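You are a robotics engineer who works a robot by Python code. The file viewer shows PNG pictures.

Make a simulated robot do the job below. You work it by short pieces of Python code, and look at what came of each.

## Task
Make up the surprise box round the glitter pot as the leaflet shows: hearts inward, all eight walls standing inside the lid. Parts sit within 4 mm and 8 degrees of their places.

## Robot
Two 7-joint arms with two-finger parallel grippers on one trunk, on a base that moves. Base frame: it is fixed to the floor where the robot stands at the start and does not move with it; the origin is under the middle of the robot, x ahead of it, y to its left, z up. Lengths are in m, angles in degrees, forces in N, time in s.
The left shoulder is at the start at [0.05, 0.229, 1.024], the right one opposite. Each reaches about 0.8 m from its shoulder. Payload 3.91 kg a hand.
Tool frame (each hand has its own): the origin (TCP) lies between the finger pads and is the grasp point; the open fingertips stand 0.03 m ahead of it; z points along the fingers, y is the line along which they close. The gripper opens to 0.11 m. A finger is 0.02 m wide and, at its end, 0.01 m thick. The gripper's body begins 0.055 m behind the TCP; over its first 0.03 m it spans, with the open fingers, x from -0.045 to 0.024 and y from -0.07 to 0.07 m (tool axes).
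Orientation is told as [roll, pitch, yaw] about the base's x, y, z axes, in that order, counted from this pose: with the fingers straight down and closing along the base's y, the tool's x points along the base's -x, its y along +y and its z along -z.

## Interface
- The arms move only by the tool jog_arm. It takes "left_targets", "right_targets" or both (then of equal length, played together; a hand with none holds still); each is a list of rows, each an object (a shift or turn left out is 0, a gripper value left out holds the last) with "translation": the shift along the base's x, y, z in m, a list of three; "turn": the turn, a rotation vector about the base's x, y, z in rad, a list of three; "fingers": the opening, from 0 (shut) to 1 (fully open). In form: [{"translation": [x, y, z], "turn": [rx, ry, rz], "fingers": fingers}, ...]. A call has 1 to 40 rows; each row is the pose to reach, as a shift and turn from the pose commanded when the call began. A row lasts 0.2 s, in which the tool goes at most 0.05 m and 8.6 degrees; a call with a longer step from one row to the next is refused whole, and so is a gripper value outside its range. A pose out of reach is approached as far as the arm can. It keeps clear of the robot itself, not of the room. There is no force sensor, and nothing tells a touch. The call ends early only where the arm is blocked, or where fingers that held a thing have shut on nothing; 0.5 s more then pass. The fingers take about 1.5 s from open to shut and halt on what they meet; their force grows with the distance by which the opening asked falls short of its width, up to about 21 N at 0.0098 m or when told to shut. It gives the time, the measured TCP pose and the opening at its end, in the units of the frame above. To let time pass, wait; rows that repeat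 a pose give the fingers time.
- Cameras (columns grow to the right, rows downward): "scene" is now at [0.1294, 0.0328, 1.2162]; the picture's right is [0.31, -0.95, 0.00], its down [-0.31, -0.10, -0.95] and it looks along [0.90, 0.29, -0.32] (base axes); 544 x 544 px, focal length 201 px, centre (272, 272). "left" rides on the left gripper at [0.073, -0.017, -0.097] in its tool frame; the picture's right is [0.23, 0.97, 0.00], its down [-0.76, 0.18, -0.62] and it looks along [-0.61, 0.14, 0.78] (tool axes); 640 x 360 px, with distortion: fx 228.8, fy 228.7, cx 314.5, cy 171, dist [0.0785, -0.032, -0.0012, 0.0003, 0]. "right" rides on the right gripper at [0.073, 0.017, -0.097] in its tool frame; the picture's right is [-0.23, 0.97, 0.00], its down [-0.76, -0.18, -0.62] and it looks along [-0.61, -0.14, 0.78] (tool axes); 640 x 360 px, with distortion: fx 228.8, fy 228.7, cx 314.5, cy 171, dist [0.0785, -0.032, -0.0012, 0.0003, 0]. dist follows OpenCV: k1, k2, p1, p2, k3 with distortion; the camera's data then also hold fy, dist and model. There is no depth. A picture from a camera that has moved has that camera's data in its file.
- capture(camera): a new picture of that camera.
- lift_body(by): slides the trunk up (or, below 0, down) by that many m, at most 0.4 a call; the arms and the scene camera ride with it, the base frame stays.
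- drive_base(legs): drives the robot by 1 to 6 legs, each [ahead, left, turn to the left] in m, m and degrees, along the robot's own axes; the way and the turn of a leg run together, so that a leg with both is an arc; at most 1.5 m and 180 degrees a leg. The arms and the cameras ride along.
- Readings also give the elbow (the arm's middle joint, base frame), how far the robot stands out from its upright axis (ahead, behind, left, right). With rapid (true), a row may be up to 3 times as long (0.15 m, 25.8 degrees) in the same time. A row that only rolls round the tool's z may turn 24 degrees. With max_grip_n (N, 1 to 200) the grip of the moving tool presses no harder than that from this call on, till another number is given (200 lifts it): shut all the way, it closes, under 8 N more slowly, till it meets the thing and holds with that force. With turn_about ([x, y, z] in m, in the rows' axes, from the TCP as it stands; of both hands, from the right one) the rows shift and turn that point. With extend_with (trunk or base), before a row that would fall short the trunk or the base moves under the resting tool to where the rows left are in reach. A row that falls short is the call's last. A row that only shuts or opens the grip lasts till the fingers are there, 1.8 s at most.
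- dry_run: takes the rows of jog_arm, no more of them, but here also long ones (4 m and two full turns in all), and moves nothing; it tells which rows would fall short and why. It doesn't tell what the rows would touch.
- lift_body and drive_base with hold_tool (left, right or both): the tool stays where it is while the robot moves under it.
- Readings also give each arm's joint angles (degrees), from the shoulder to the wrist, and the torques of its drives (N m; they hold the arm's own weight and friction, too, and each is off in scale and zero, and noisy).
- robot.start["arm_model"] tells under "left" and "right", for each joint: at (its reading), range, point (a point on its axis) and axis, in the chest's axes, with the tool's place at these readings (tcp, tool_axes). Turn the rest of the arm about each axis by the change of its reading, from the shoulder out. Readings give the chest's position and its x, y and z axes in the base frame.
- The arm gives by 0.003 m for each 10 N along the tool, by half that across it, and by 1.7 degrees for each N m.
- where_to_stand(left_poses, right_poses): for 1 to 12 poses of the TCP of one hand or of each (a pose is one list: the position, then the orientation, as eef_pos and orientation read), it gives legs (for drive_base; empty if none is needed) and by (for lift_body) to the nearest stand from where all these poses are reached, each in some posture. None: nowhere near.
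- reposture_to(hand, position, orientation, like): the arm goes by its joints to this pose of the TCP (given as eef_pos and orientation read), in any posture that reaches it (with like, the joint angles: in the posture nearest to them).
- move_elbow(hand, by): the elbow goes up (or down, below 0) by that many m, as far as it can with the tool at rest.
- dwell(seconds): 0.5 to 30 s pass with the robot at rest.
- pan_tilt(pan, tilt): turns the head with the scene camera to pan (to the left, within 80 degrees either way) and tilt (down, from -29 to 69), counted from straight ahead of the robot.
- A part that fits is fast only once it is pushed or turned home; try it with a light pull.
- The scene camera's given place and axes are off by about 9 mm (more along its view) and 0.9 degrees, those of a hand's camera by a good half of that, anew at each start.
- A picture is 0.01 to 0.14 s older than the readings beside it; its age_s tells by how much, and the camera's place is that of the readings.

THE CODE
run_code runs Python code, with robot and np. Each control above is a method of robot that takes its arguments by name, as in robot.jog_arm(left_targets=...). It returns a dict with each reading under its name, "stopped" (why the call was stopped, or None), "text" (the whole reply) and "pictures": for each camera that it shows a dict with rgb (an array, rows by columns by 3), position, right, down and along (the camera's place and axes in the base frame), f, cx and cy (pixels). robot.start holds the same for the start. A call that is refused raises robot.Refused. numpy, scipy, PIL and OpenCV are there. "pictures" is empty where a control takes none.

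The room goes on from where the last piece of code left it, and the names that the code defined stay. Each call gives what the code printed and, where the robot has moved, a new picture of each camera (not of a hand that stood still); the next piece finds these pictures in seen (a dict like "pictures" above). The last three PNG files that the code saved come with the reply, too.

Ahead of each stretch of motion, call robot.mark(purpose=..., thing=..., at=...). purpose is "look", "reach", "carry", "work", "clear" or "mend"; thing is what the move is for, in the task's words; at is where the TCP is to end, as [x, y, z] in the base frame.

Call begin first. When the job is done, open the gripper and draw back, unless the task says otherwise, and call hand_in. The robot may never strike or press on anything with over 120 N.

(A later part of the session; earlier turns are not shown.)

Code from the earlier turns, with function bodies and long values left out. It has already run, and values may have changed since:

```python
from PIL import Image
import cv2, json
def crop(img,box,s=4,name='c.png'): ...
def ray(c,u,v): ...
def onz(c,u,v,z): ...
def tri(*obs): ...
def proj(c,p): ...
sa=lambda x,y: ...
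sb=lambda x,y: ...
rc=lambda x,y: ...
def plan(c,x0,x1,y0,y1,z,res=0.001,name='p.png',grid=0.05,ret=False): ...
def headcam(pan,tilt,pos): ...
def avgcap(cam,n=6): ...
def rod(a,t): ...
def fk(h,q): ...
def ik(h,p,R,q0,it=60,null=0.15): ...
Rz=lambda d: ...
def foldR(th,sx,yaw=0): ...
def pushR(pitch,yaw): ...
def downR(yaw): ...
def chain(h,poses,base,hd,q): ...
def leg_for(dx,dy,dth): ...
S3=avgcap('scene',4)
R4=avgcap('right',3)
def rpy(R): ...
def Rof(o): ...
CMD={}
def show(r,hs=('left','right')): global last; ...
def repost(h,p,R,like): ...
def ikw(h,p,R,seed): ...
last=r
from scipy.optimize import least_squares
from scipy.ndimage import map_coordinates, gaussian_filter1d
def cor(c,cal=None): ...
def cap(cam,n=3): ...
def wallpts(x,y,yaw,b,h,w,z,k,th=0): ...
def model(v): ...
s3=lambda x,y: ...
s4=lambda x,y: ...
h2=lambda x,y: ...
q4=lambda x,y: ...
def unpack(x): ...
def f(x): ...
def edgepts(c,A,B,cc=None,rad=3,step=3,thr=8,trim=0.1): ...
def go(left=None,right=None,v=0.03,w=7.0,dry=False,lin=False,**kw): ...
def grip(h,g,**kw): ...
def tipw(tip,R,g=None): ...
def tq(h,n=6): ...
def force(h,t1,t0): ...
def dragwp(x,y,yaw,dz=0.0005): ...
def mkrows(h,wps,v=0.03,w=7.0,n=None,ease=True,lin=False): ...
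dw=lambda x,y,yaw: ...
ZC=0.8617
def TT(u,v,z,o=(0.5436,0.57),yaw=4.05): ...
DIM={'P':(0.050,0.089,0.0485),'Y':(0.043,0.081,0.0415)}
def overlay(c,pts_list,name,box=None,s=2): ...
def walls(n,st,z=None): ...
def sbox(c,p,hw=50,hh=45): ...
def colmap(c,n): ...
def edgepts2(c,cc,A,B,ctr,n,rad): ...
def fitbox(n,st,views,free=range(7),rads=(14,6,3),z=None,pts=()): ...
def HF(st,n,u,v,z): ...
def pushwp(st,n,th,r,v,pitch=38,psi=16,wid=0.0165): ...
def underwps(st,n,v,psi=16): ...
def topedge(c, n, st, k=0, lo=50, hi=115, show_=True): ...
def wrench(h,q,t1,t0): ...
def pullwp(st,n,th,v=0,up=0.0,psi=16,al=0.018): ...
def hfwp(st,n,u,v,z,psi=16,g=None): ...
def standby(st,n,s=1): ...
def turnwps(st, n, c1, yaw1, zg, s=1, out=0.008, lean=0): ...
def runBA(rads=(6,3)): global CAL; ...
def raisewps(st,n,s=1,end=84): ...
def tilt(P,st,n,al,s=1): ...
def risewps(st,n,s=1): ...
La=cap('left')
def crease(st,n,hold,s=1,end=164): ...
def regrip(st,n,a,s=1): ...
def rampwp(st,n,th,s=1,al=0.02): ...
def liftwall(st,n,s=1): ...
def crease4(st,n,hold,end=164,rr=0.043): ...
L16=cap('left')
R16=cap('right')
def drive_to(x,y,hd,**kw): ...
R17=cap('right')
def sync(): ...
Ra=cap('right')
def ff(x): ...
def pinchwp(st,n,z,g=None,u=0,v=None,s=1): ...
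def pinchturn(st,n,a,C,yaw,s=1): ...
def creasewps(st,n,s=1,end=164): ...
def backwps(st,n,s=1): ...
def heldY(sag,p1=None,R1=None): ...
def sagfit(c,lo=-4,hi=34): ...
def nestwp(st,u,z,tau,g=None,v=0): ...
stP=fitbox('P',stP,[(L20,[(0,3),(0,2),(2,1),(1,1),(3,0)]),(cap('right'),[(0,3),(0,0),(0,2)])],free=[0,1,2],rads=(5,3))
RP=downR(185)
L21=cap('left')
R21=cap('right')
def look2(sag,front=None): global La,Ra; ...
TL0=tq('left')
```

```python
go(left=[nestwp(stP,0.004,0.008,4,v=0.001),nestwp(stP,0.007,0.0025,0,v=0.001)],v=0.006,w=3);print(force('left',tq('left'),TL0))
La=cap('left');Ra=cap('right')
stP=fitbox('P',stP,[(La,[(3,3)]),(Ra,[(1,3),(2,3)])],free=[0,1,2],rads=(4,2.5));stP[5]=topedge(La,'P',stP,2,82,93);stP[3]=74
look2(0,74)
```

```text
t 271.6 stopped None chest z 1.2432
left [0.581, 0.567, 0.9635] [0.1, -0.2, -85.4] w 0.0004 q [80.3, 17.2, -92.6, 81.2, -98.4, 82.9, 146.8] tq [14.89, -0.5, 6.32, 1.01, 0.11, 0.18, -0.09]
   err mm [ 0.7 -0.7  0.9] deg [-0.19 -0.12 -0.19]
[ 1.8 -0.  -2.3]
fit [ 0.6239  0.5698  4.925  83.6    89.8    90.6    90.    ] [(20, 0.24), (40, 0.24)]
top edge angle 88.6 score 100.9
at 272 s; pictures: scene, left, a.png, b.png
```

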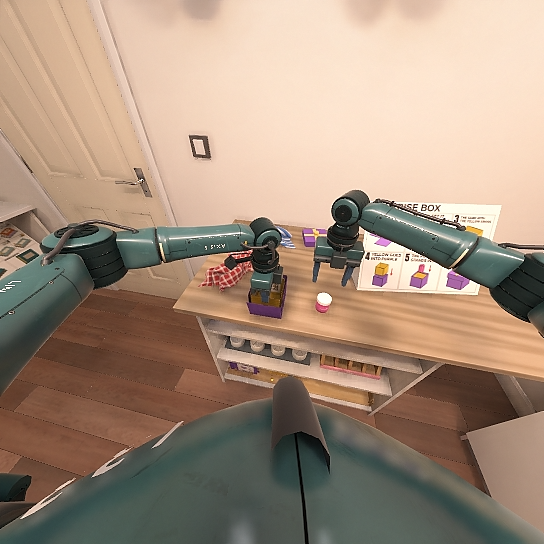

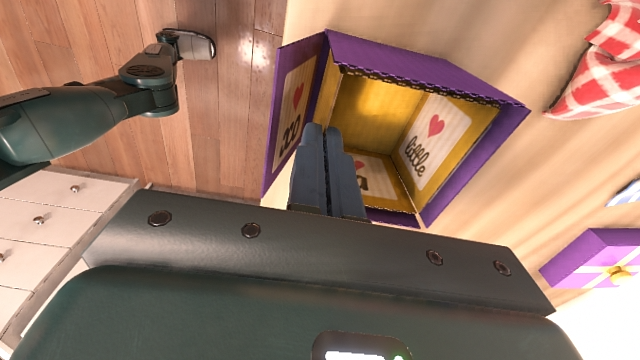

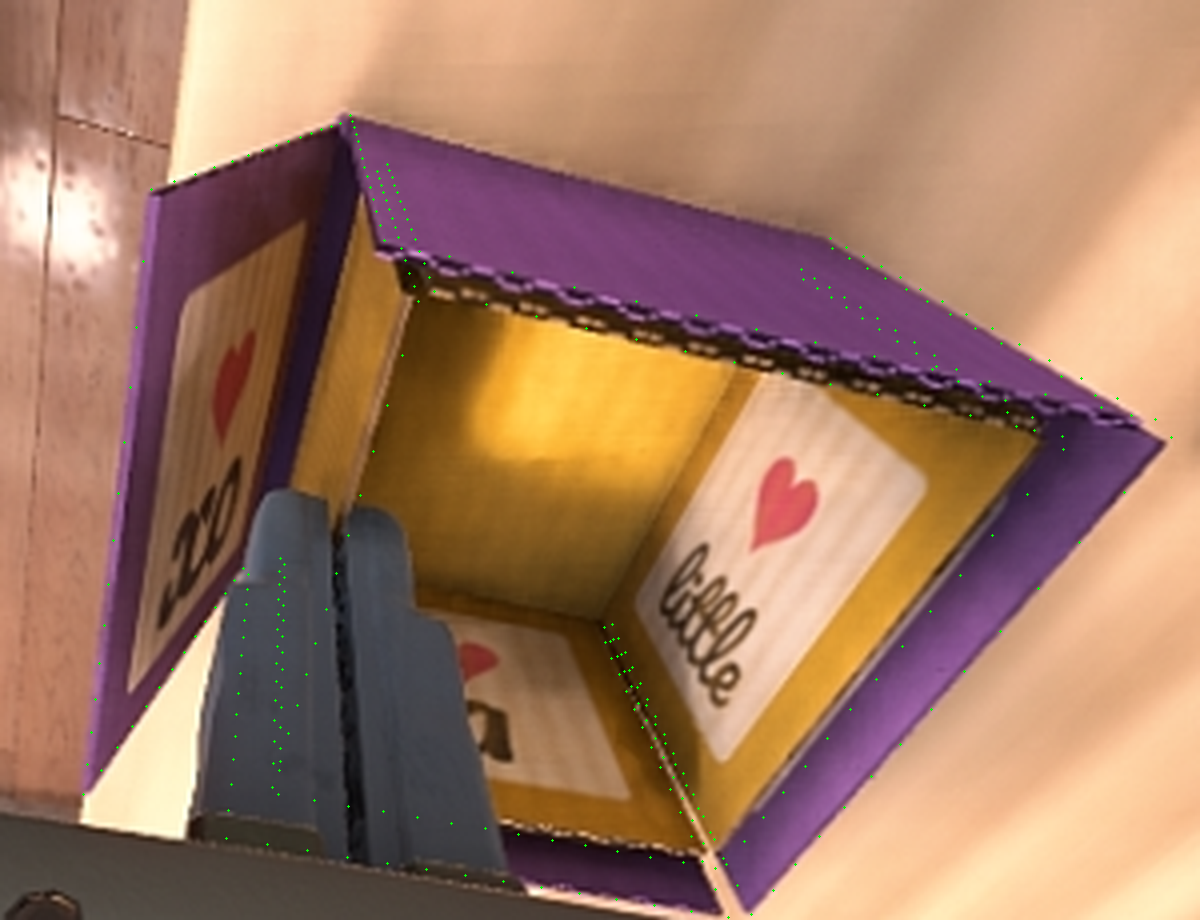

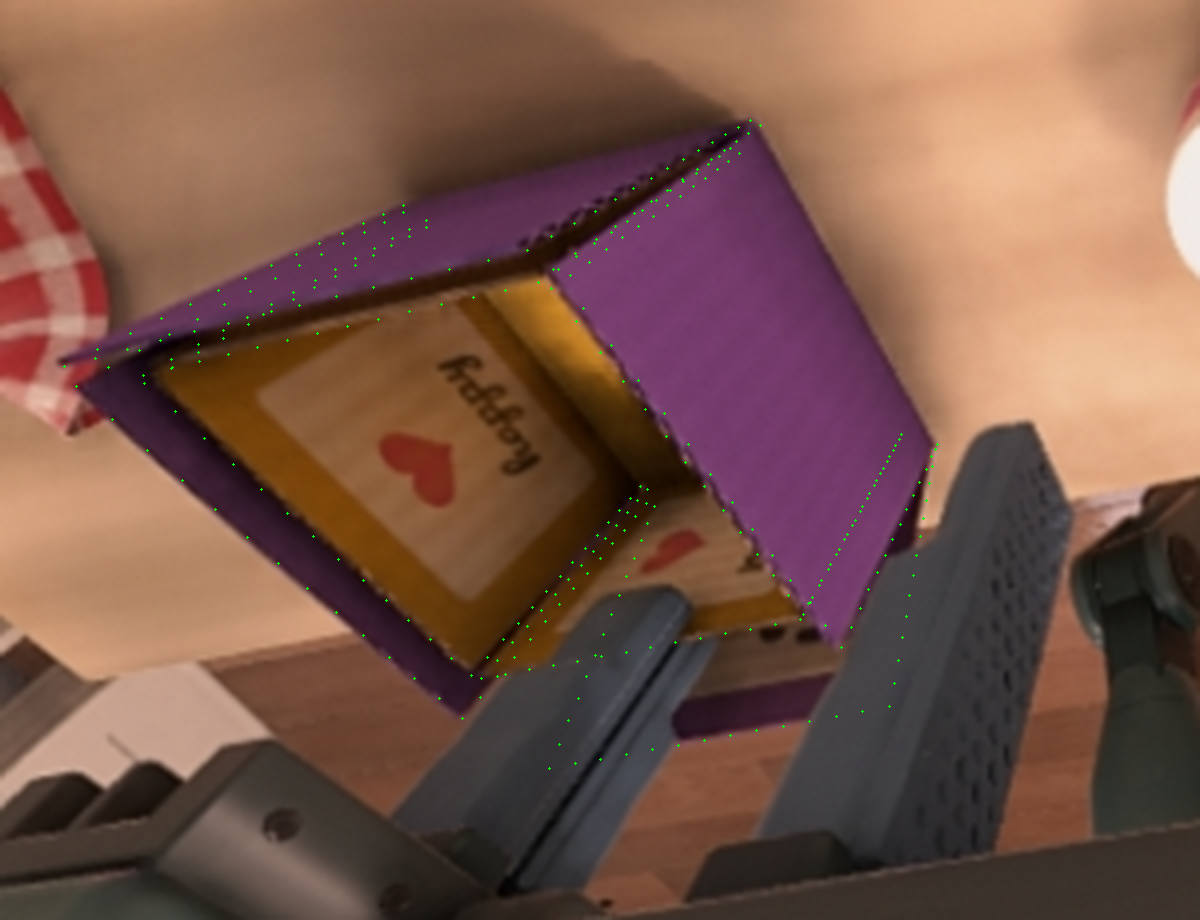

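```python
p,R=CMD['left'];go(left=[(p-[0,0,0.002],R,0)],v=0.005)
p,R=CMD['left'];robot.mark(purpose='clear',thing='yellow box',at=list(p+[0,0,0.045]))
grip('left',0.14);go(left=[(p+[0,0,0.045],R,0.14)],v=0.015)
La=cap('left');Ra=cap('right')
stP=fitbox('P',stP,[(La,[(3,3),(0,0),(2,1)]),(Ra,[(1,3),(2,3)])],free=[0,1,2,3,5],rads=(4,2.5))
stY=np.array([*stP[:3],90,90,90,90]);overlay(La,walls('Y',stY,ZC+0.001)+walls('P',stP),'a.png',(260,10,500,200),5)
```

```text
t 272.1 stopped None chest z 1.2432
left [0.5815, 0.5662, 0.9617] [0.2, -0.2, -85.4] w 0.0004 q [80.2, 17.1, -92.7, 81.1, -98.6, 82.7, 146.9] tq [13.54, -0.58, 5.57, 0.8, -0.03, 0.05, -0.08]
   err mm [ 1.2 -1.5  1.1] deg [-0.18 -0.22 -0.19]
t 272.7 stopped None chest z 1.2431
left [0.5811, 0.5663, 0.9597] [0.2, -0.1, -85.4] w 0.0154 q [80.1, 17.1, -92.8, 81.1, -98.7, 82.7, 146.9] tq [14.12, 0.07, 6.37, 1.41, 0.04, 0.07, -0.07]
   err mm [ 0.8 -1.4 -0.9] deg [-0.08 -0.21 -0.19]
t 273.9 stopped None chest z 1.2431
left [0.5806, 0.5687, 1.0061] [0.2, -0.1, -85.4] w 0.0154 q [84.0, 18.1, -90.2, 83.4, -95.6, 87.0, 147.6] tq [14.78, 0.48, 6.57, 1.16, 0.08, 0.17, -0.12]
   err mm [0.3 1.  0.5] deg [-0.08 -0.21 -0.19]
fit [ 0.624   0.5688  4.9032 75.0981 89.8    87.3557 90.    ] [(51, 0.16), (40, 0.93)]
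at 274 s; pictures: scene, left, a.png
```

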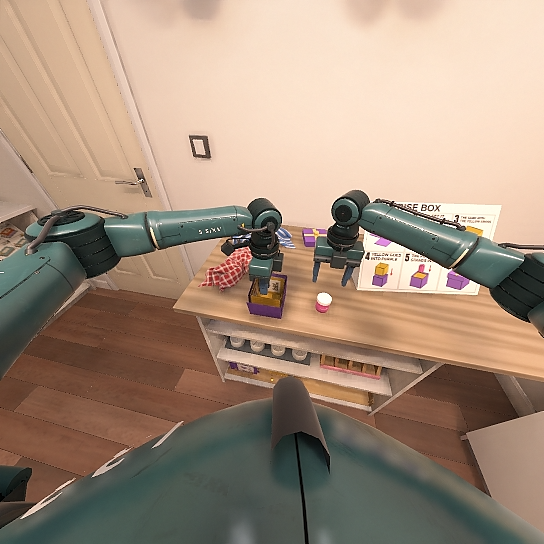

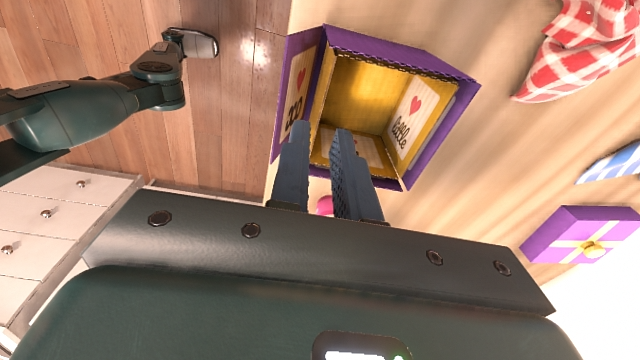

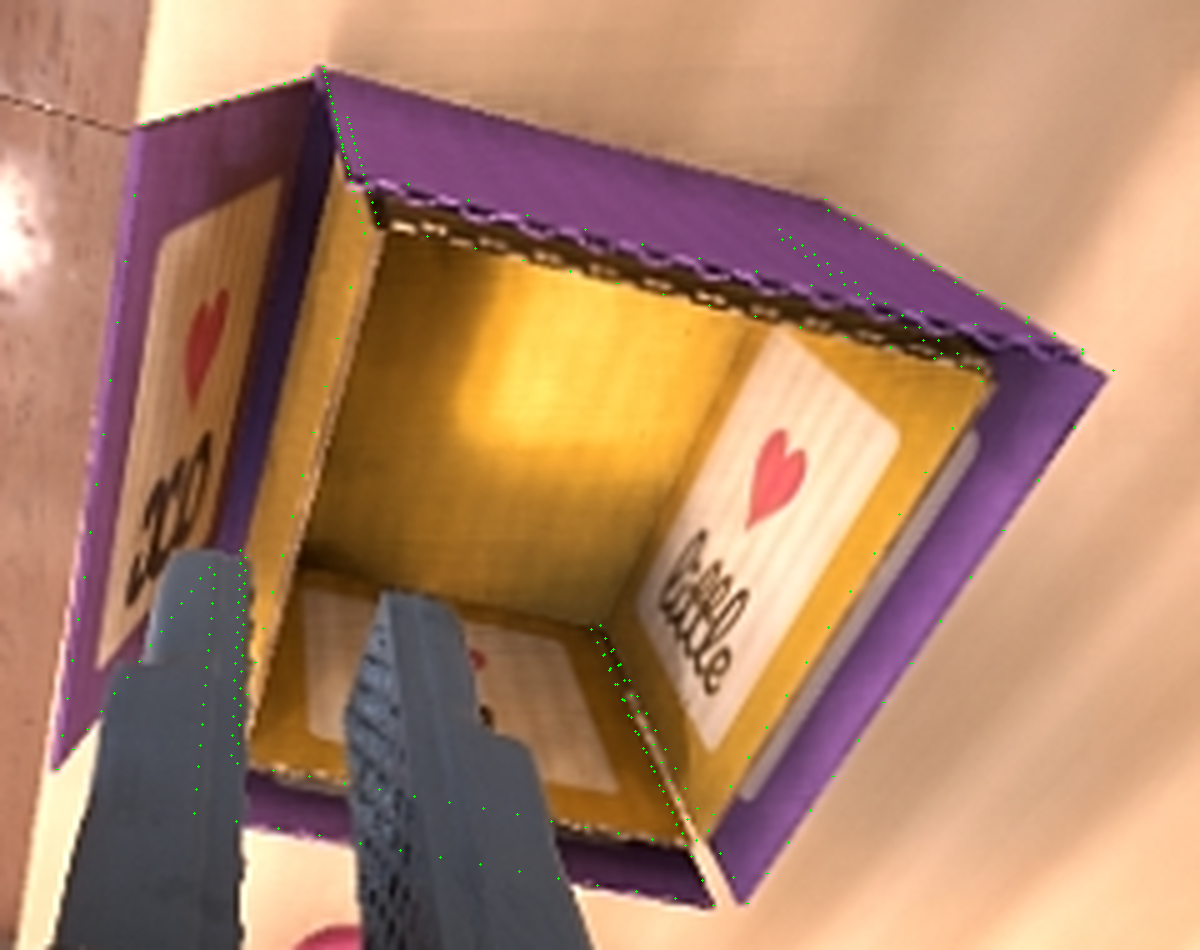

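```python
LID0=np.array([1.045,0.46,0.885]);ims=[];LB=[]
for c in (L21,La,S3,R4):
    u=proj(cor(c),LID0)[0].astype(int);hw=70 if c is La else (50 if c is L21 else 25);bx=(u[0]-hw,u[1]-hw,u[0]+hw,u[1]+hw);LB.append((c,bx,600/(2*hw)));print(bx)
    ims.append(np.array(Image.fromarray(c['rgb']).crop(bx).resize((600,600),Image.LANCZOS)))
Image.fromarray(np.vstack([np.hstack(ims[:2]),np.hstack(ims[2:])])).save('a.png')
circ=lambda x,y,z,r:np.array([[x+r*np.cos(t),y+r*np.sin(t),z] for t in np.linspace(0,2*np.pi,13)])
def dots(c,P,bx,s):
    im=np.array(Image.fromarray(c['rgb']).crop(bx).resize((int((bx[2]-bx[0])*s),int((bx[3]-bx[1])*s)),Image.LANCZOS))
    for u in (proj(cor(c),P)-bx[:2])*s: cv2.circle(im,(int(u[0]),int(u[1])),1,(0,255,0),-1)
    return im
ring=lambda x,y,z,r,n=36:np.array([[x+r*np.cos(t),y+r*np.sin(t),z] for t in np.linspace(0,2*np.pi,n,endpoint=False)])
PP=np.r_[ring(.655,.400,ZC,.019),ring(.655,.400,ZC+.062,.020)];ims=[]
for c in (R21,R16,L16,R17):
    u=proj(cor(c),[.655,.4,ZC+.035])[0].astype(int);ims.append(dots(c,PP,(u[0]-50,u[1]-50,u[0]+50,u[1]+50),6))
Image.fromarray(np.vstack([np.hstack(ims[:2]),np.hstack(ims[2:])])).save('b.png')
```

```text
(np.int64(422), np.int64(106), np.int64(522), np.int64(206))
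(np.int64(509), np.int64(172), np.int64(649), np.int64(312))
(np.int64(298), np.int64(161), np.int64(348), np.int64(211))
(np.int64(273), np.int64(189), np.int64(323), np.int64(239))
at 274 s; pictures: a.png, b.png
```

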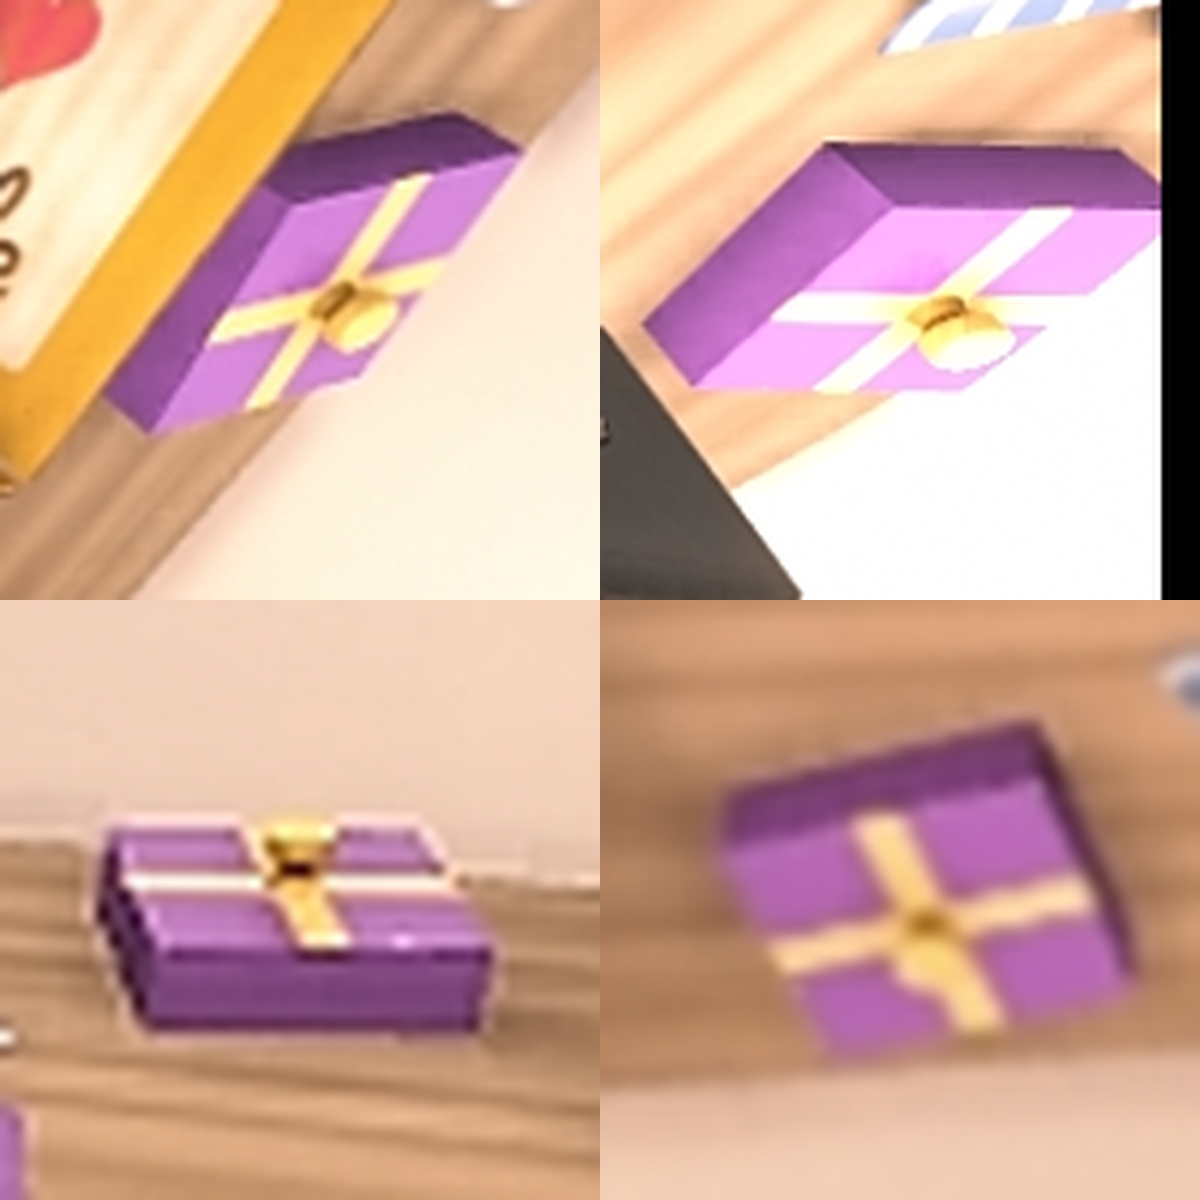

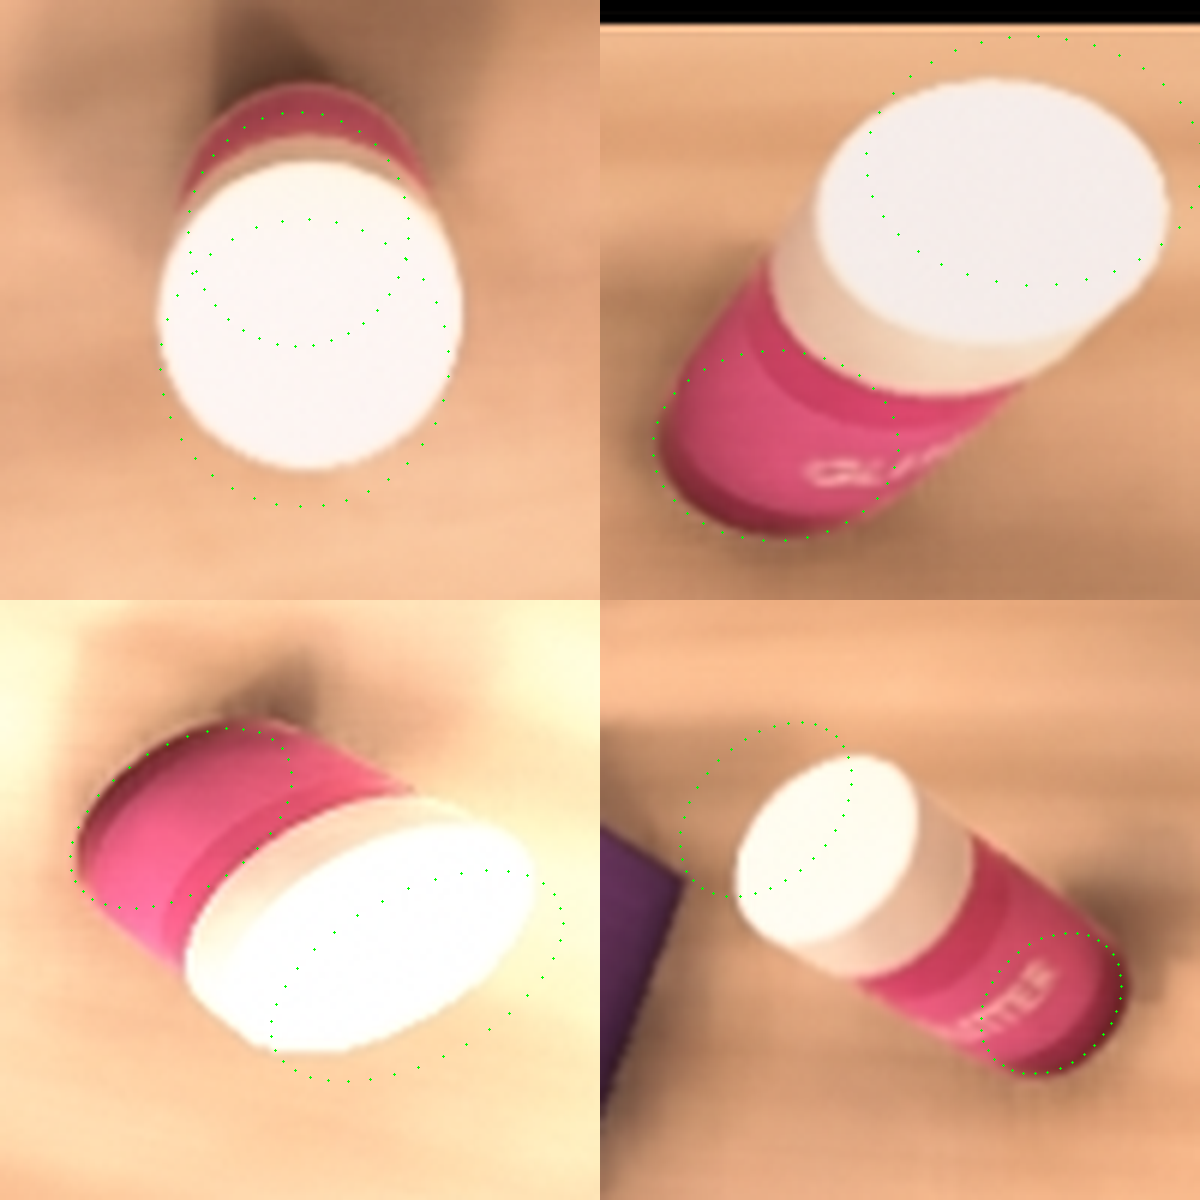

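```python
ZTB=ZC-0.001
def lidpts(x,y,yaw,a,hh,z=ZTB):
    B=np.array([[-a,a,0],[-a,-a,0],[a,-a,0],[a,a,0]]);return np.r_[B,B+[0,0,hh]]@Rz(yaw).T+[x,y,z]   # FL,FR,BR,BL bottom then top
def px(j,x,y): c,bx,s=LB[j];return np.array([bx[0]+(x%600)/s,bx[1]+(y%600)/s])
LO=[(0,3,456,112),(0,7,527,152),(0,4,293,206),(0,5,150,436),(0,6,358,377),(1,0,826,142),(1,3,1118,149),(1,4,891,206),(1,1,641,323),(1,5,692,386),(1,6,962,390),(2,0,143,1032),(2,1,485,1032),(2,4,160,950),(2,5,494,950),(3,0,1036,716),(3,1,722,788),(3,5,718,848),(3,6,828,1060),(3,7,1138,985)]
def ff(x):
    Q=lidpts(*x[:5]);return np.r_[np.concatenate([proj(cor(LB[j][0]),Q[k])[0]+x[5+2*j:7+2*j]-px(j,a,b) for j,k,a,b in LO])/0.3,x[5:]/0.8]
so=least_squares(ff,np.r_[1.045,0.46,15,0.056,0.03,np.zeros(8)]);LID=so.x[:5];print(so.x,np.sqrt(np.mean(so.fun**2)))
print('knob top',tri(*[(cor(LB[j][0]),*(px(j,a,b)-so.x[5+2*j:7+2*j])) for j,a,b in ((0,368,330),(1,972,349),(2,298,828),(3,938,970))]))
ctr=[];
for c,(a,b) in zip((R21,R16,L16,R17),((310,315),(993,212),(385,937),(827,850))):
    u=proj(cor(c),[.655,.4,ZC+.035])[0].astype(int);ctr.append((cor(c),u[0]-50+(a%600)/6,u[1]-50+(b%600)/6))
pt,e=tri(*ctr);print(pt,e);c,u,v_=ctr[0];print('cap dia',np.linalg.norm(onz(c,u-25.3,v_,pt[2])-onz(c,u+25.3,v_,pt[2])),onz(c,u,v_,pt[2]))
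print('wall',onz(cor(R4),406,220,ZTB),onz(cor(R4),250,231,ZTB))
```

```text
[ 1.0505  0.4638 15.8494  0.0545  0.0274  0.0933 -0.1314  0.0185  0.1458
 -0.4612 -0.2904  0.6807 -0.4496] 0.7951194648786056
knob top (array([1.0486, 0.4654, 0.9073]), [0.002, 0.0016, 0.0008, 0.003])
[0.657  0.3986 0.9121] [0.0016, 0.0007, 0.0007, 0.0022]
cap dia 0.0434603505565224 [0.6587 0.3985 0.9121]
wall [1.1187 0.9072 0.8607] [1.1708 0.2374 0.8607]
at 274 s; pictures: none, as the robot has not moved
```

```python
stP[:3]=[0.6241,0.5696,4.9]
hp=lambda u,z,g=None:pinchwp(stP,'P',z,g,u=u,v=0)
robot.mark(purpose='work',thing='purple wall',at=list(hp(0.031,0.072)[0]))
go(left=[hp(-0.001,0.102,0.55),hp(-0.001,0.085),hp(0.004,0.074),hp(0.02,0.072),hp(0.0302,0.072)],v=0.009)
La=cap('left');Ra=cap('right')
stP=fitbox('P',stP,[(La,[(3,3),(0,3)]),(Ra,[(1,3),(2,3)])],free=[0,1,2],rads=(4,2.5));stP[3]=90
overlay(La,walls('P',stP),'a.png',(240,10,500,240),5);
```

```text
t 276.5 stopped None chest z 1.2432
left [0.6036, 0.5685, 0.9628] [0.0, -0.2, -85.0] w 0.0606 q [80.2, 14.0, -91.8, 73.5, -97.8, 83.1, 142.5] tq [14.92, 0.29, 6.0, 1.46, -0.01, 0.09, -0.02]
   err mm [-0.2  0.6 -0.9] deg [-0.2  -0.02  0.1 ]
fit [ 0.6241  0.5682  4.9201 75.0981 89.8    87.3557 90.    ] [(23, 0.29), (40, 0.82)]
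at 276 s; pictures: scene, left, a.png
```

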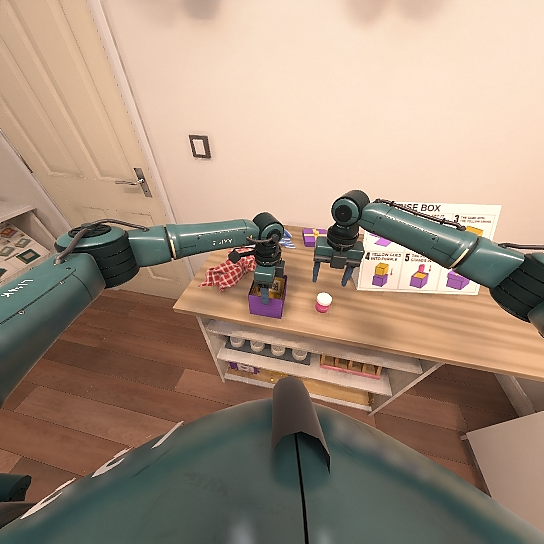

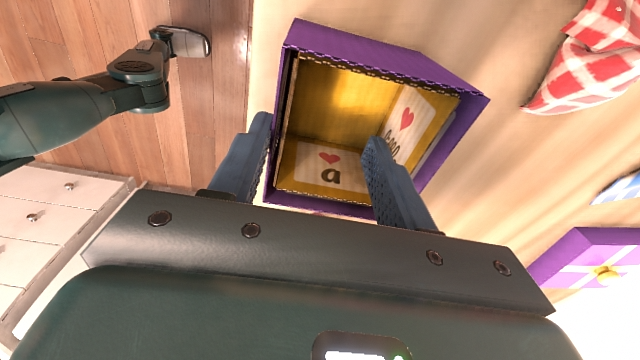

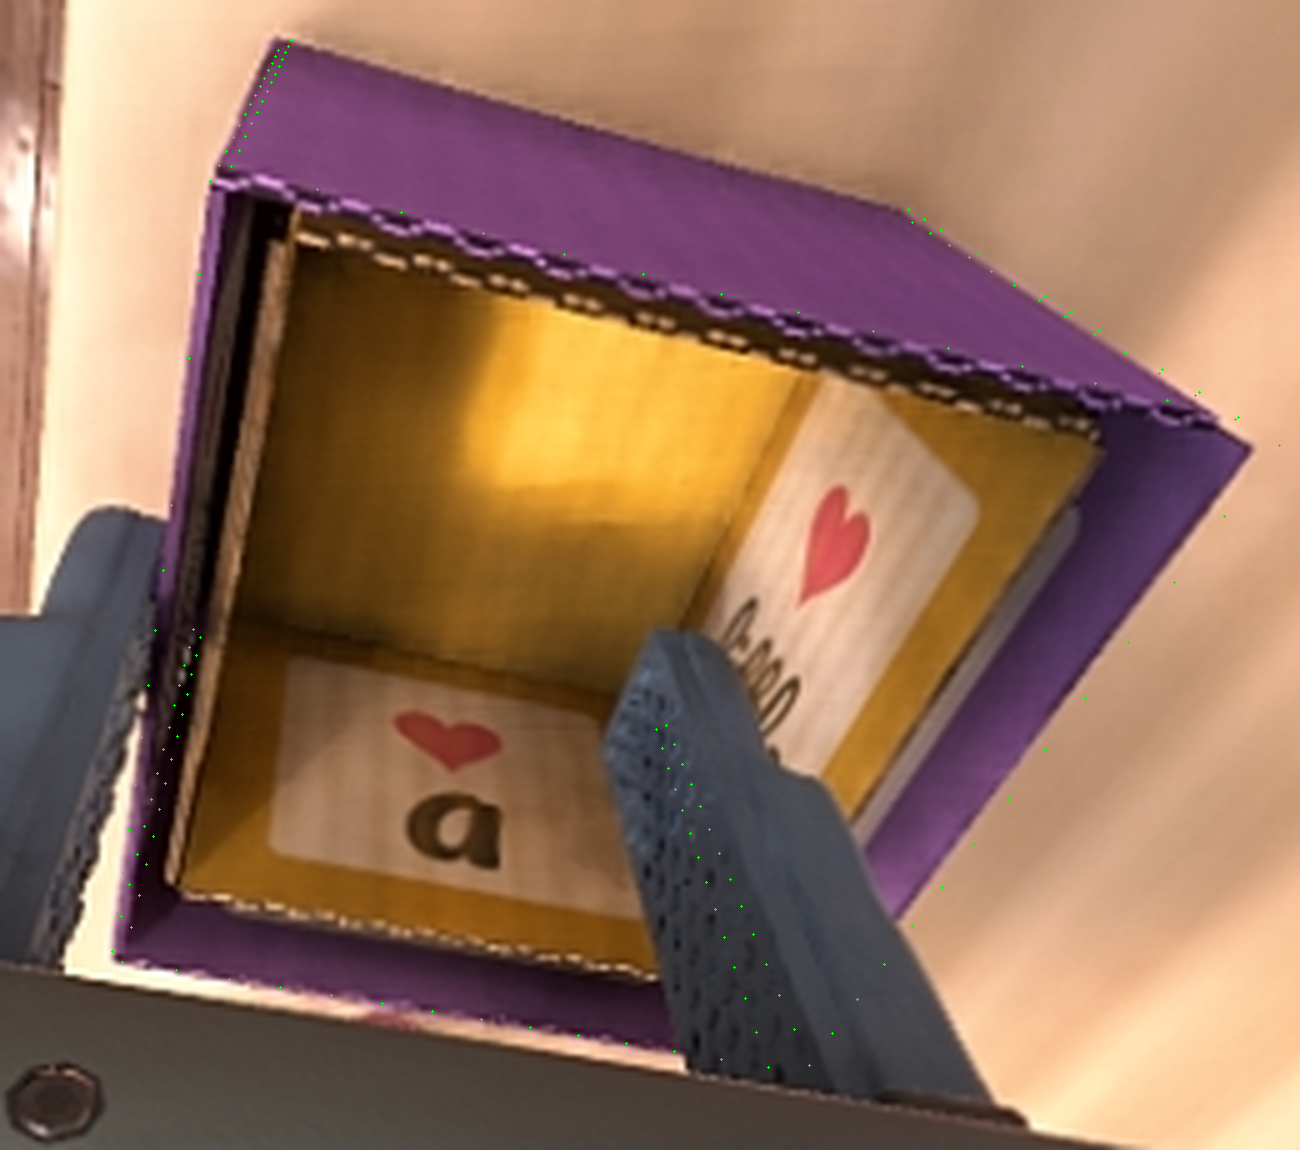

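```python
stP[1]=0.5694
robot.mark(purpose='work',thing='purple wall',at=list(hp(0.0705,0.072)[0]))
go(left=[hp(0.028,0.085),hp(0.032,0.102),hp(0.076,0.103),hp(0.082,0.088),hp(0.079,0.075),hp(0.0705,0.074)],v=0.012)
La=cap('left');Ra=cap('right');stP[5]=90
overlay(La,walls('P',stP),'a.png',(170,0,430,230),5);overlay(Ra,walls('P',stP),'b.png',(0,40,300,270),4);
```

```text
t 279.1 stopped None chest z 1.2432
left [0.6441, 0.5719, 0.9645] [0.1, -0.2, -85.0] w 0.0606 q [80.5, 8.0, -91.0, 59.2, -96.8, 83.0, 134.1] tq [15.84, 0.08, 5.34, 1.05, 0.07, 0.17, -0.05]
   err mm [ 0.2  0.8 -1.2] deg [-0.19 -0.12  0.08]
at 279 s; pictures: scene, left, a.png, b.png
```

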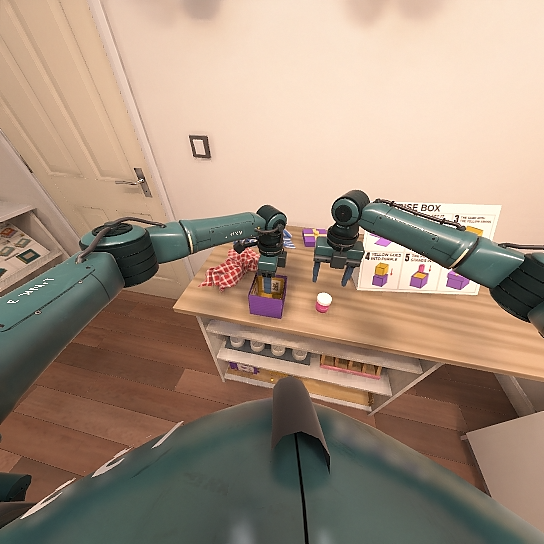

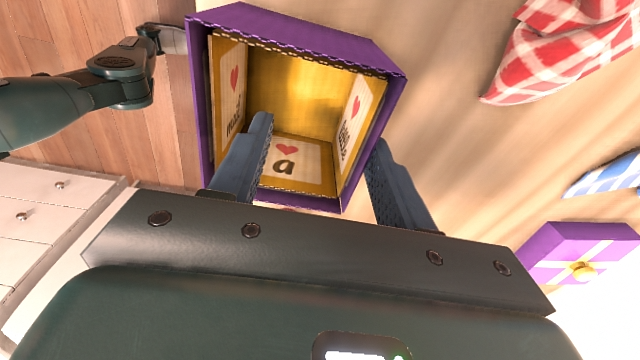

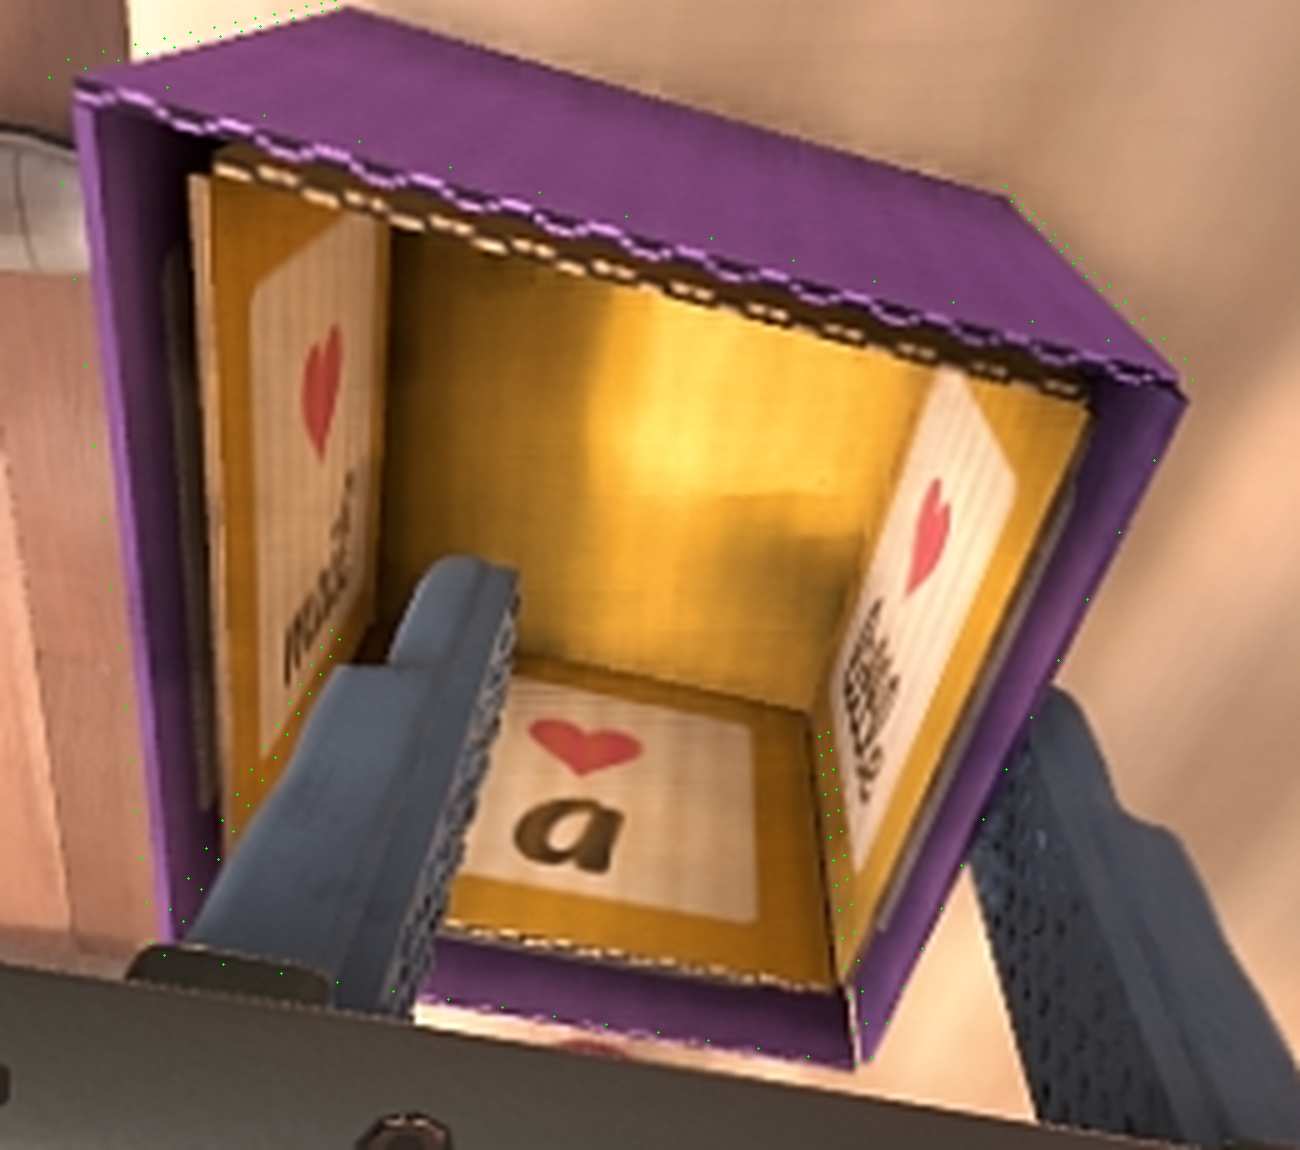

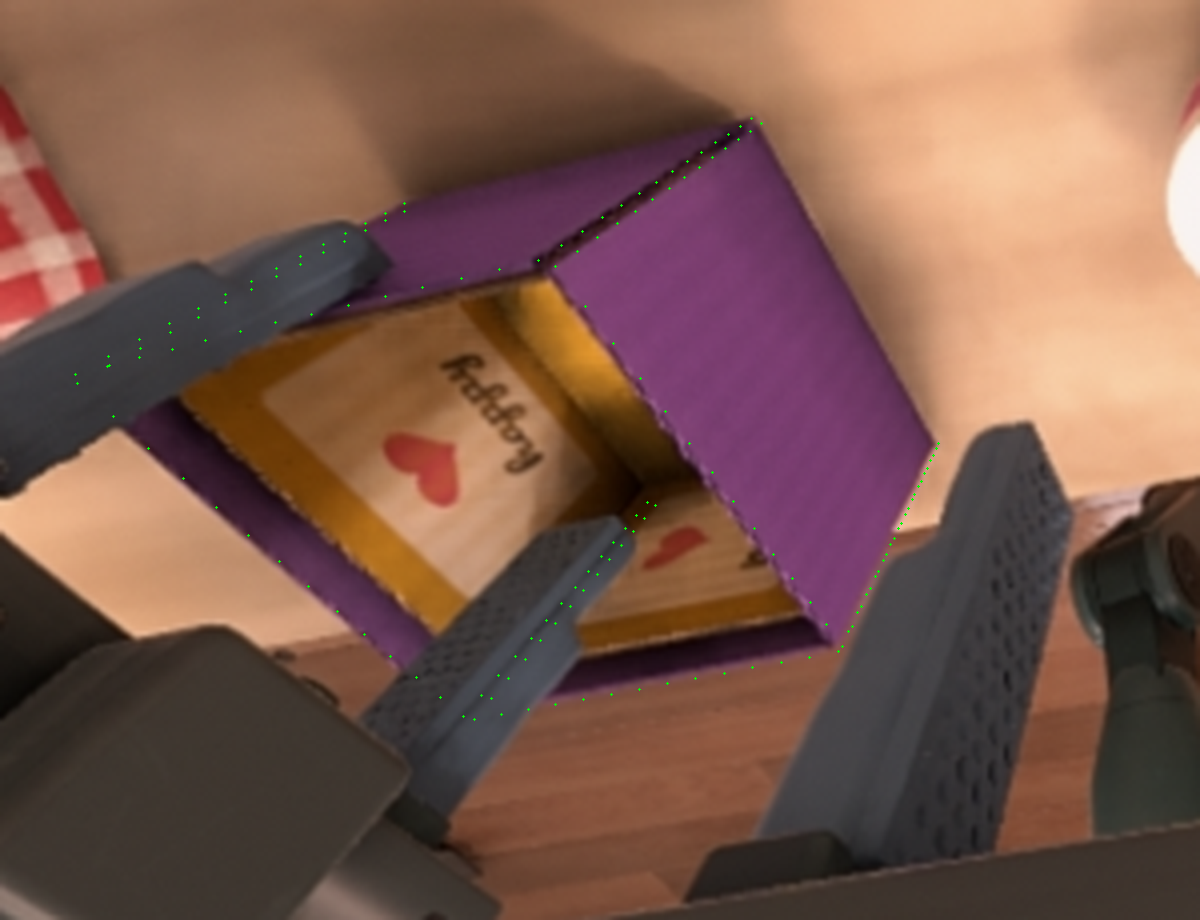

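```python
POT=np.array([0.6578,0.3986,ZC])
wL=[hp(0.074,0.088),hp(0.074,0.112),tipw([0.63,0.75,ZC+0.135],downR(185),0.55)]
robot.mark(purpose='reach',thing='glitter pot',at=list(tipw(POT+[0,0,0.032],RP)[0]))
go(left=wL,right=[tipw(POT+[0,0,0.075],RP,0.58),tipw(POT+[0,0,0.031],RP,0.55)],v=0.025)
r=grip('right',0);pPot,RPot=np.array(r['right_eef_pos']),Rof(r['right_orientation']);Rg=cap('right')
RP2=downR(140);BOX=np.array([stP[0],stP[1],ZC]);zt=pPot[2]-0.03-ZC
robot.mark(purpose='carry',thing='glitter pot',at=list(tipw(BOX+[0,0,zt+0.002],RP2)[0]))
wR=[tipw(POT+[0,0.005,zt+0.06],downR(180)),tipw(POT+[-0.012,0.06,zt+0.11],downR(165)),tipw(BOX+[0,0,zt+0.108],RP2)]
go(right=wR+[tipw(BOX+[0,0,zt],RP2)],dry=True)
go(right=wR,v=0.025)
La=cap('left');Ra=cap('right')
stP=fitbox('P',stP,[(La,[(3,3),(2,3)]),(Ra,[(k,1) for k in range(4)])],free=[0,1,2],rads=(4,2.5))
overlay(La,walls('P',stP),'a.png');overlay(Ra,walls('P',stP),'b.png',(200,0,440,220),5);
```

```text
t 282.8 stopped None chest z 1.2435
left [0.6312, 0.7513, 1.0248] [0.0, 0.1, -175.1] w 0.0606 q [86.5, 30.4, -88.9, 66.2, -92.5, 88.2, 28.3] tq [15.22, 0.25, 5.84, 0.79, 0.0, 0.08, -0.01]
   err mm [ 1.2  1.3 -1.9] deg [ 0.01 -0.1  -0.1 ]
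right [0.6581, 0.3988, 0.9242] [0.0, 0.0, -175.0] w 0.0599 q [71.0, 26.7, -83.4, 75.4, 74.0, -83.8, -123.8] tq [14.59, 1.43, 6.61, 2.11, 0.06, -0.11, 0.12]
   err mm [0.3 0.2 1.5] deg [0. 0. 0.]
t 283.9 stopped None chest z 1.2435
right [0.6581, 0.3987, 0.9243] [0.0, 0.0, -175.0] w 0.0424 q [71.0, 26.7, -83.4, 75.4, 74.0, -83.8, -123.8] tq [14.23, 1.21, 6.76, 1.86, -0.01, -0.08, 0.12]
   err mm [0.3 0.1 1.6] deg [0. 0. 0.]
14 every row is in reach
t 286.8 stopped None chest z 1.2425
right [0.6255, 0.5712, 1.0311] [-0.3, 0.2, 139.8] w 0.0424 q [81.2, -0.8, -77.9, 57.6, 75.7, -95.3, -70.5] tq [15.98, 0.08, 5.95, 1.86, 0.02, -0.17, 0.27]
   err mm [ 1.4  1.8 -1.2] deg [ 0.1  -0.35 -0.2 ]
fit [ 0.6239  0.571   5.0634 90.     89.8    90.     90.    ] [(40, 0.44), (46, 0.51)]
at 287 s; pictures: scene, right, left, a.png, b.png
```

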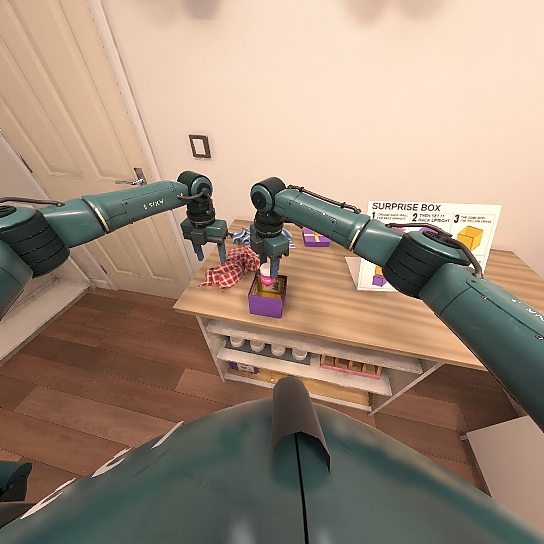

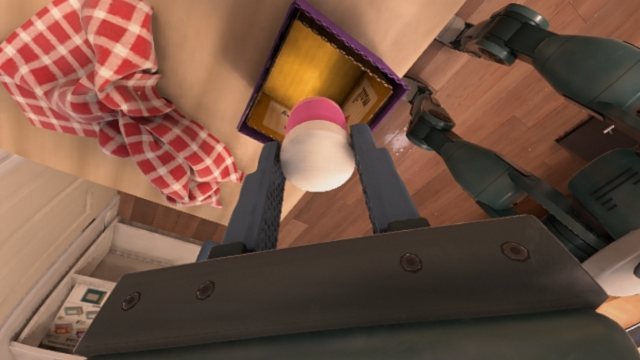

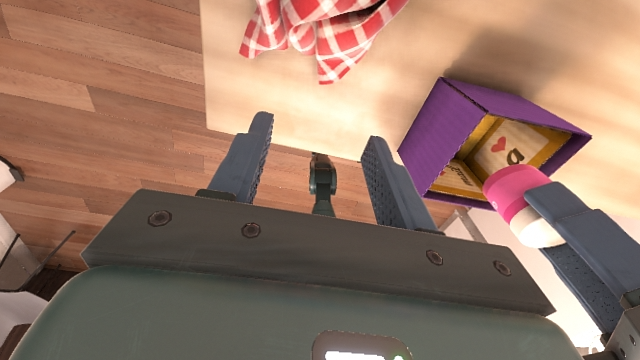

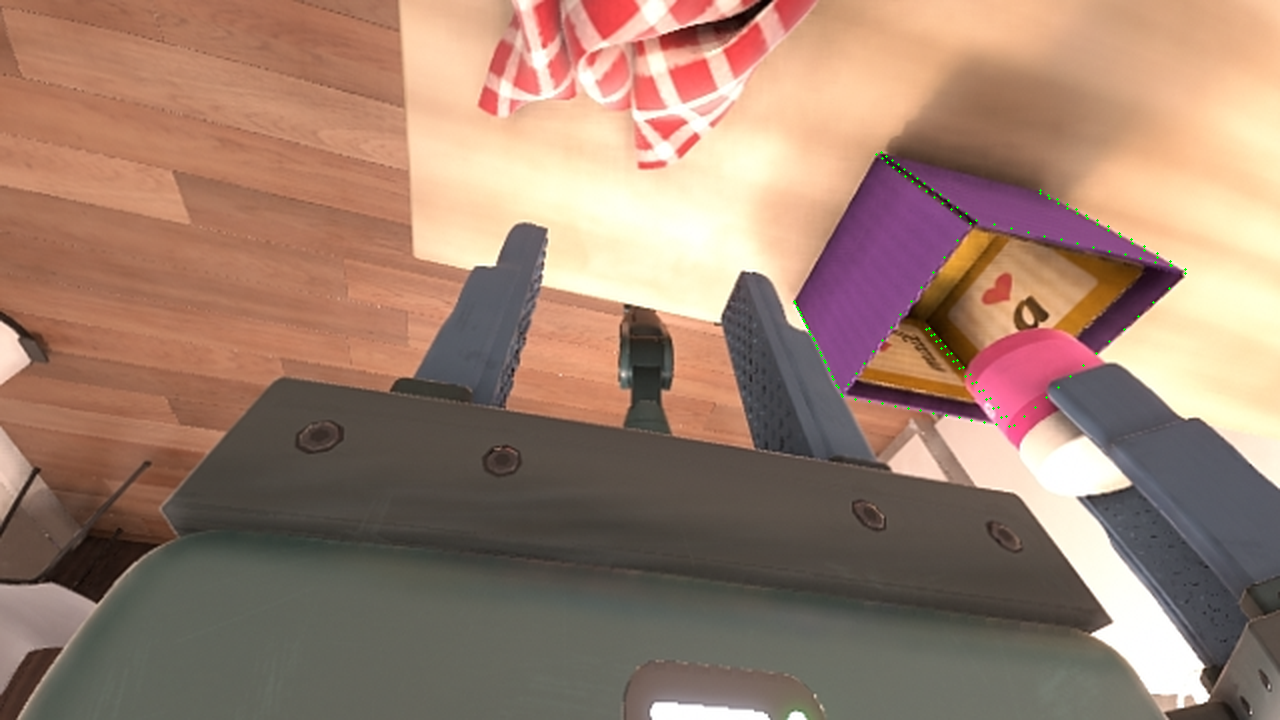

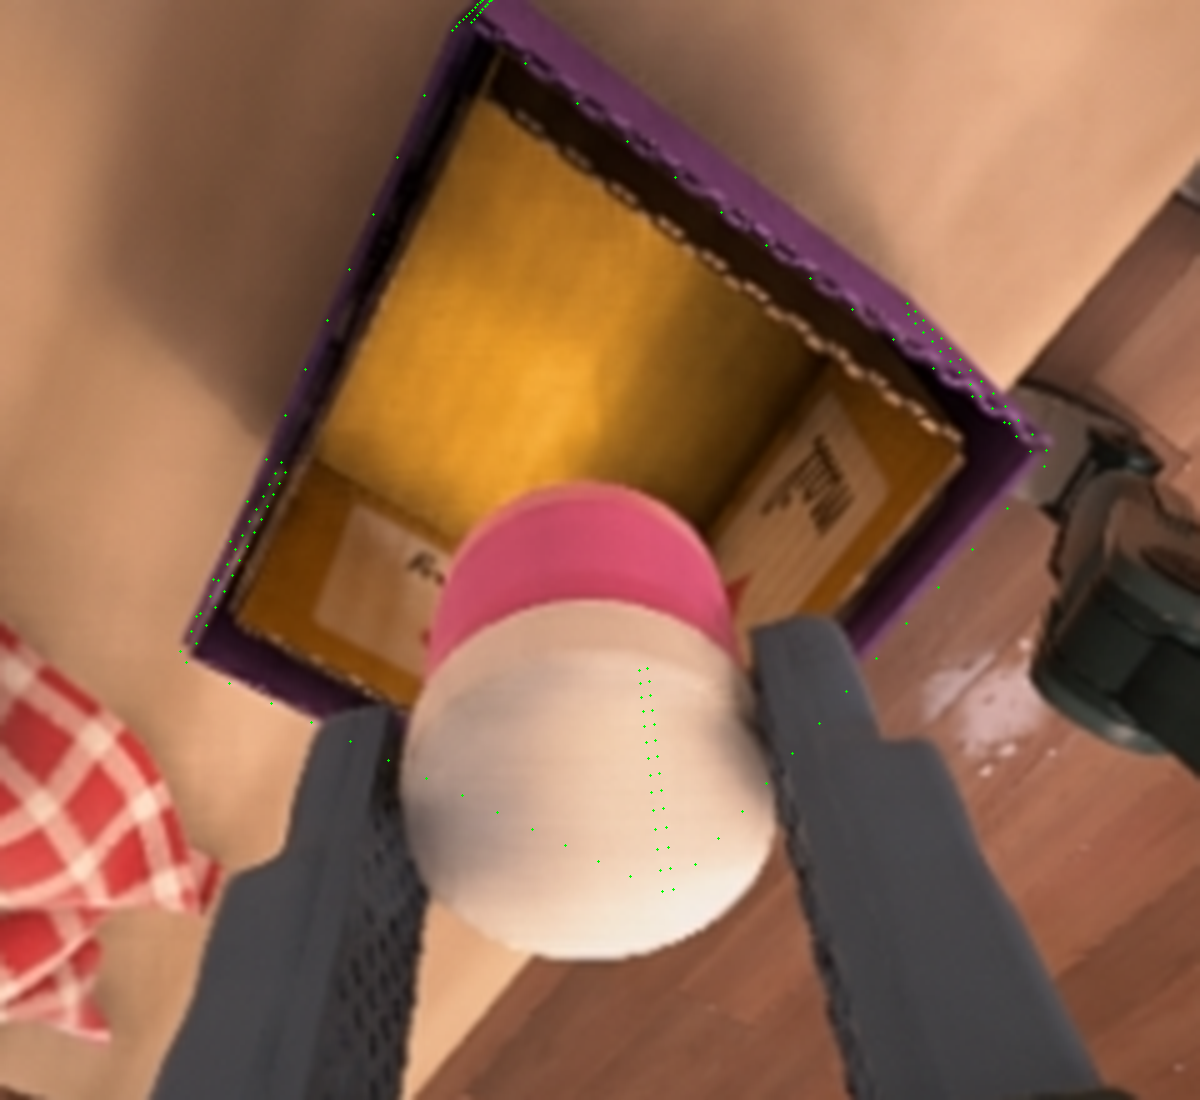

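```python
def capfit(c,x,y,z,r=0.0218):
    cc=cor(c);g=np.asarray(c['rgb'],float)
    for rad in (6,3):
        Pq=proj(cc,ring(x,y,z,r,60));c0=proj(cc,[x,y,z])[0];Q=[]
        for p in Pq:
            nn=(p-c0)/np.linalg.norm(p-c0);s=np.arange(-rad,rad+.01,.25);q=p+s[:,None]*nn-.5
            pr=map_coordinates(g[...,1],[q[:,1],q[:,0]],order=1,mode='nearest');d=-gaussian_filter1d(pr,2.5,order=1,mode='nearest')*4;i=d.argmax()
            if d[i]>8 and 0<i<len(s)-1: Q.append(onz(cc,*(p+s[i]*nn),z)[:2])
        Q=np.array(Q);x,y,r=least_squares(lambda a:np.r_[np.linalg.norm(Q-a[:2],axis=1)-a[2],(a[2]-0.0218)*3]*2000,[x,y,r],loss='cauchy',x_scale=.001).x
    print('cap',round(x,4),round(y,4),round(r,4),len(Q));return np.array([x,y])
pe=np.array(last['right_eef_pos']);cp=capfit(Ra,pe[0],pe[1],pe[2]-pPot[2]+0.9121);off=cp-pe[:2];print('in hand',off)
assert np.linalg.norm(off)<0.004
BOX=np.array([0.6243-off[0],0.5703-off[1],ZC])
go(right=[tipw(BOX+[-0.0005,-0.0007,zt+0.008],RP2)],v=0.016)
La=cap('left');Ra=cap('right');pe=np.array(last['right_eef_pos'])
cp=capfit(Ra,pe[0],pe[1],pe[2]-pPot[2]+0.9121)
s=np.array([*cp,5,90,90,90,90]);overlay(Ra,walls('P',s)+walls('Y',s,ZC+.001),'b.png',(130,0,500,260),3.5);
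```

```text
cap 0.6243 0.5728 0.0218 47
in hand [-0.0012  0.0016]
t 288.8 stopped None chest z 1.2429
right [0.6259, 0.5676, 0.9324] [-0.3, 0.2, 139.8] w 0.0424 q [72.8, -1.9, -83.2, 52.4, 71.7, -85.1, -73.3] tq [15.1, -0.68, 5.19, 2.11, 0.0, -0.08, 0.09]
   err mm [ 0.9 -0.4  0.1] deg [ 0.1  -0.35 -0.2 ]
cap 0.6249 0.5686 0.0212 59
at 289 s; pictures: scene, right, b.png
```

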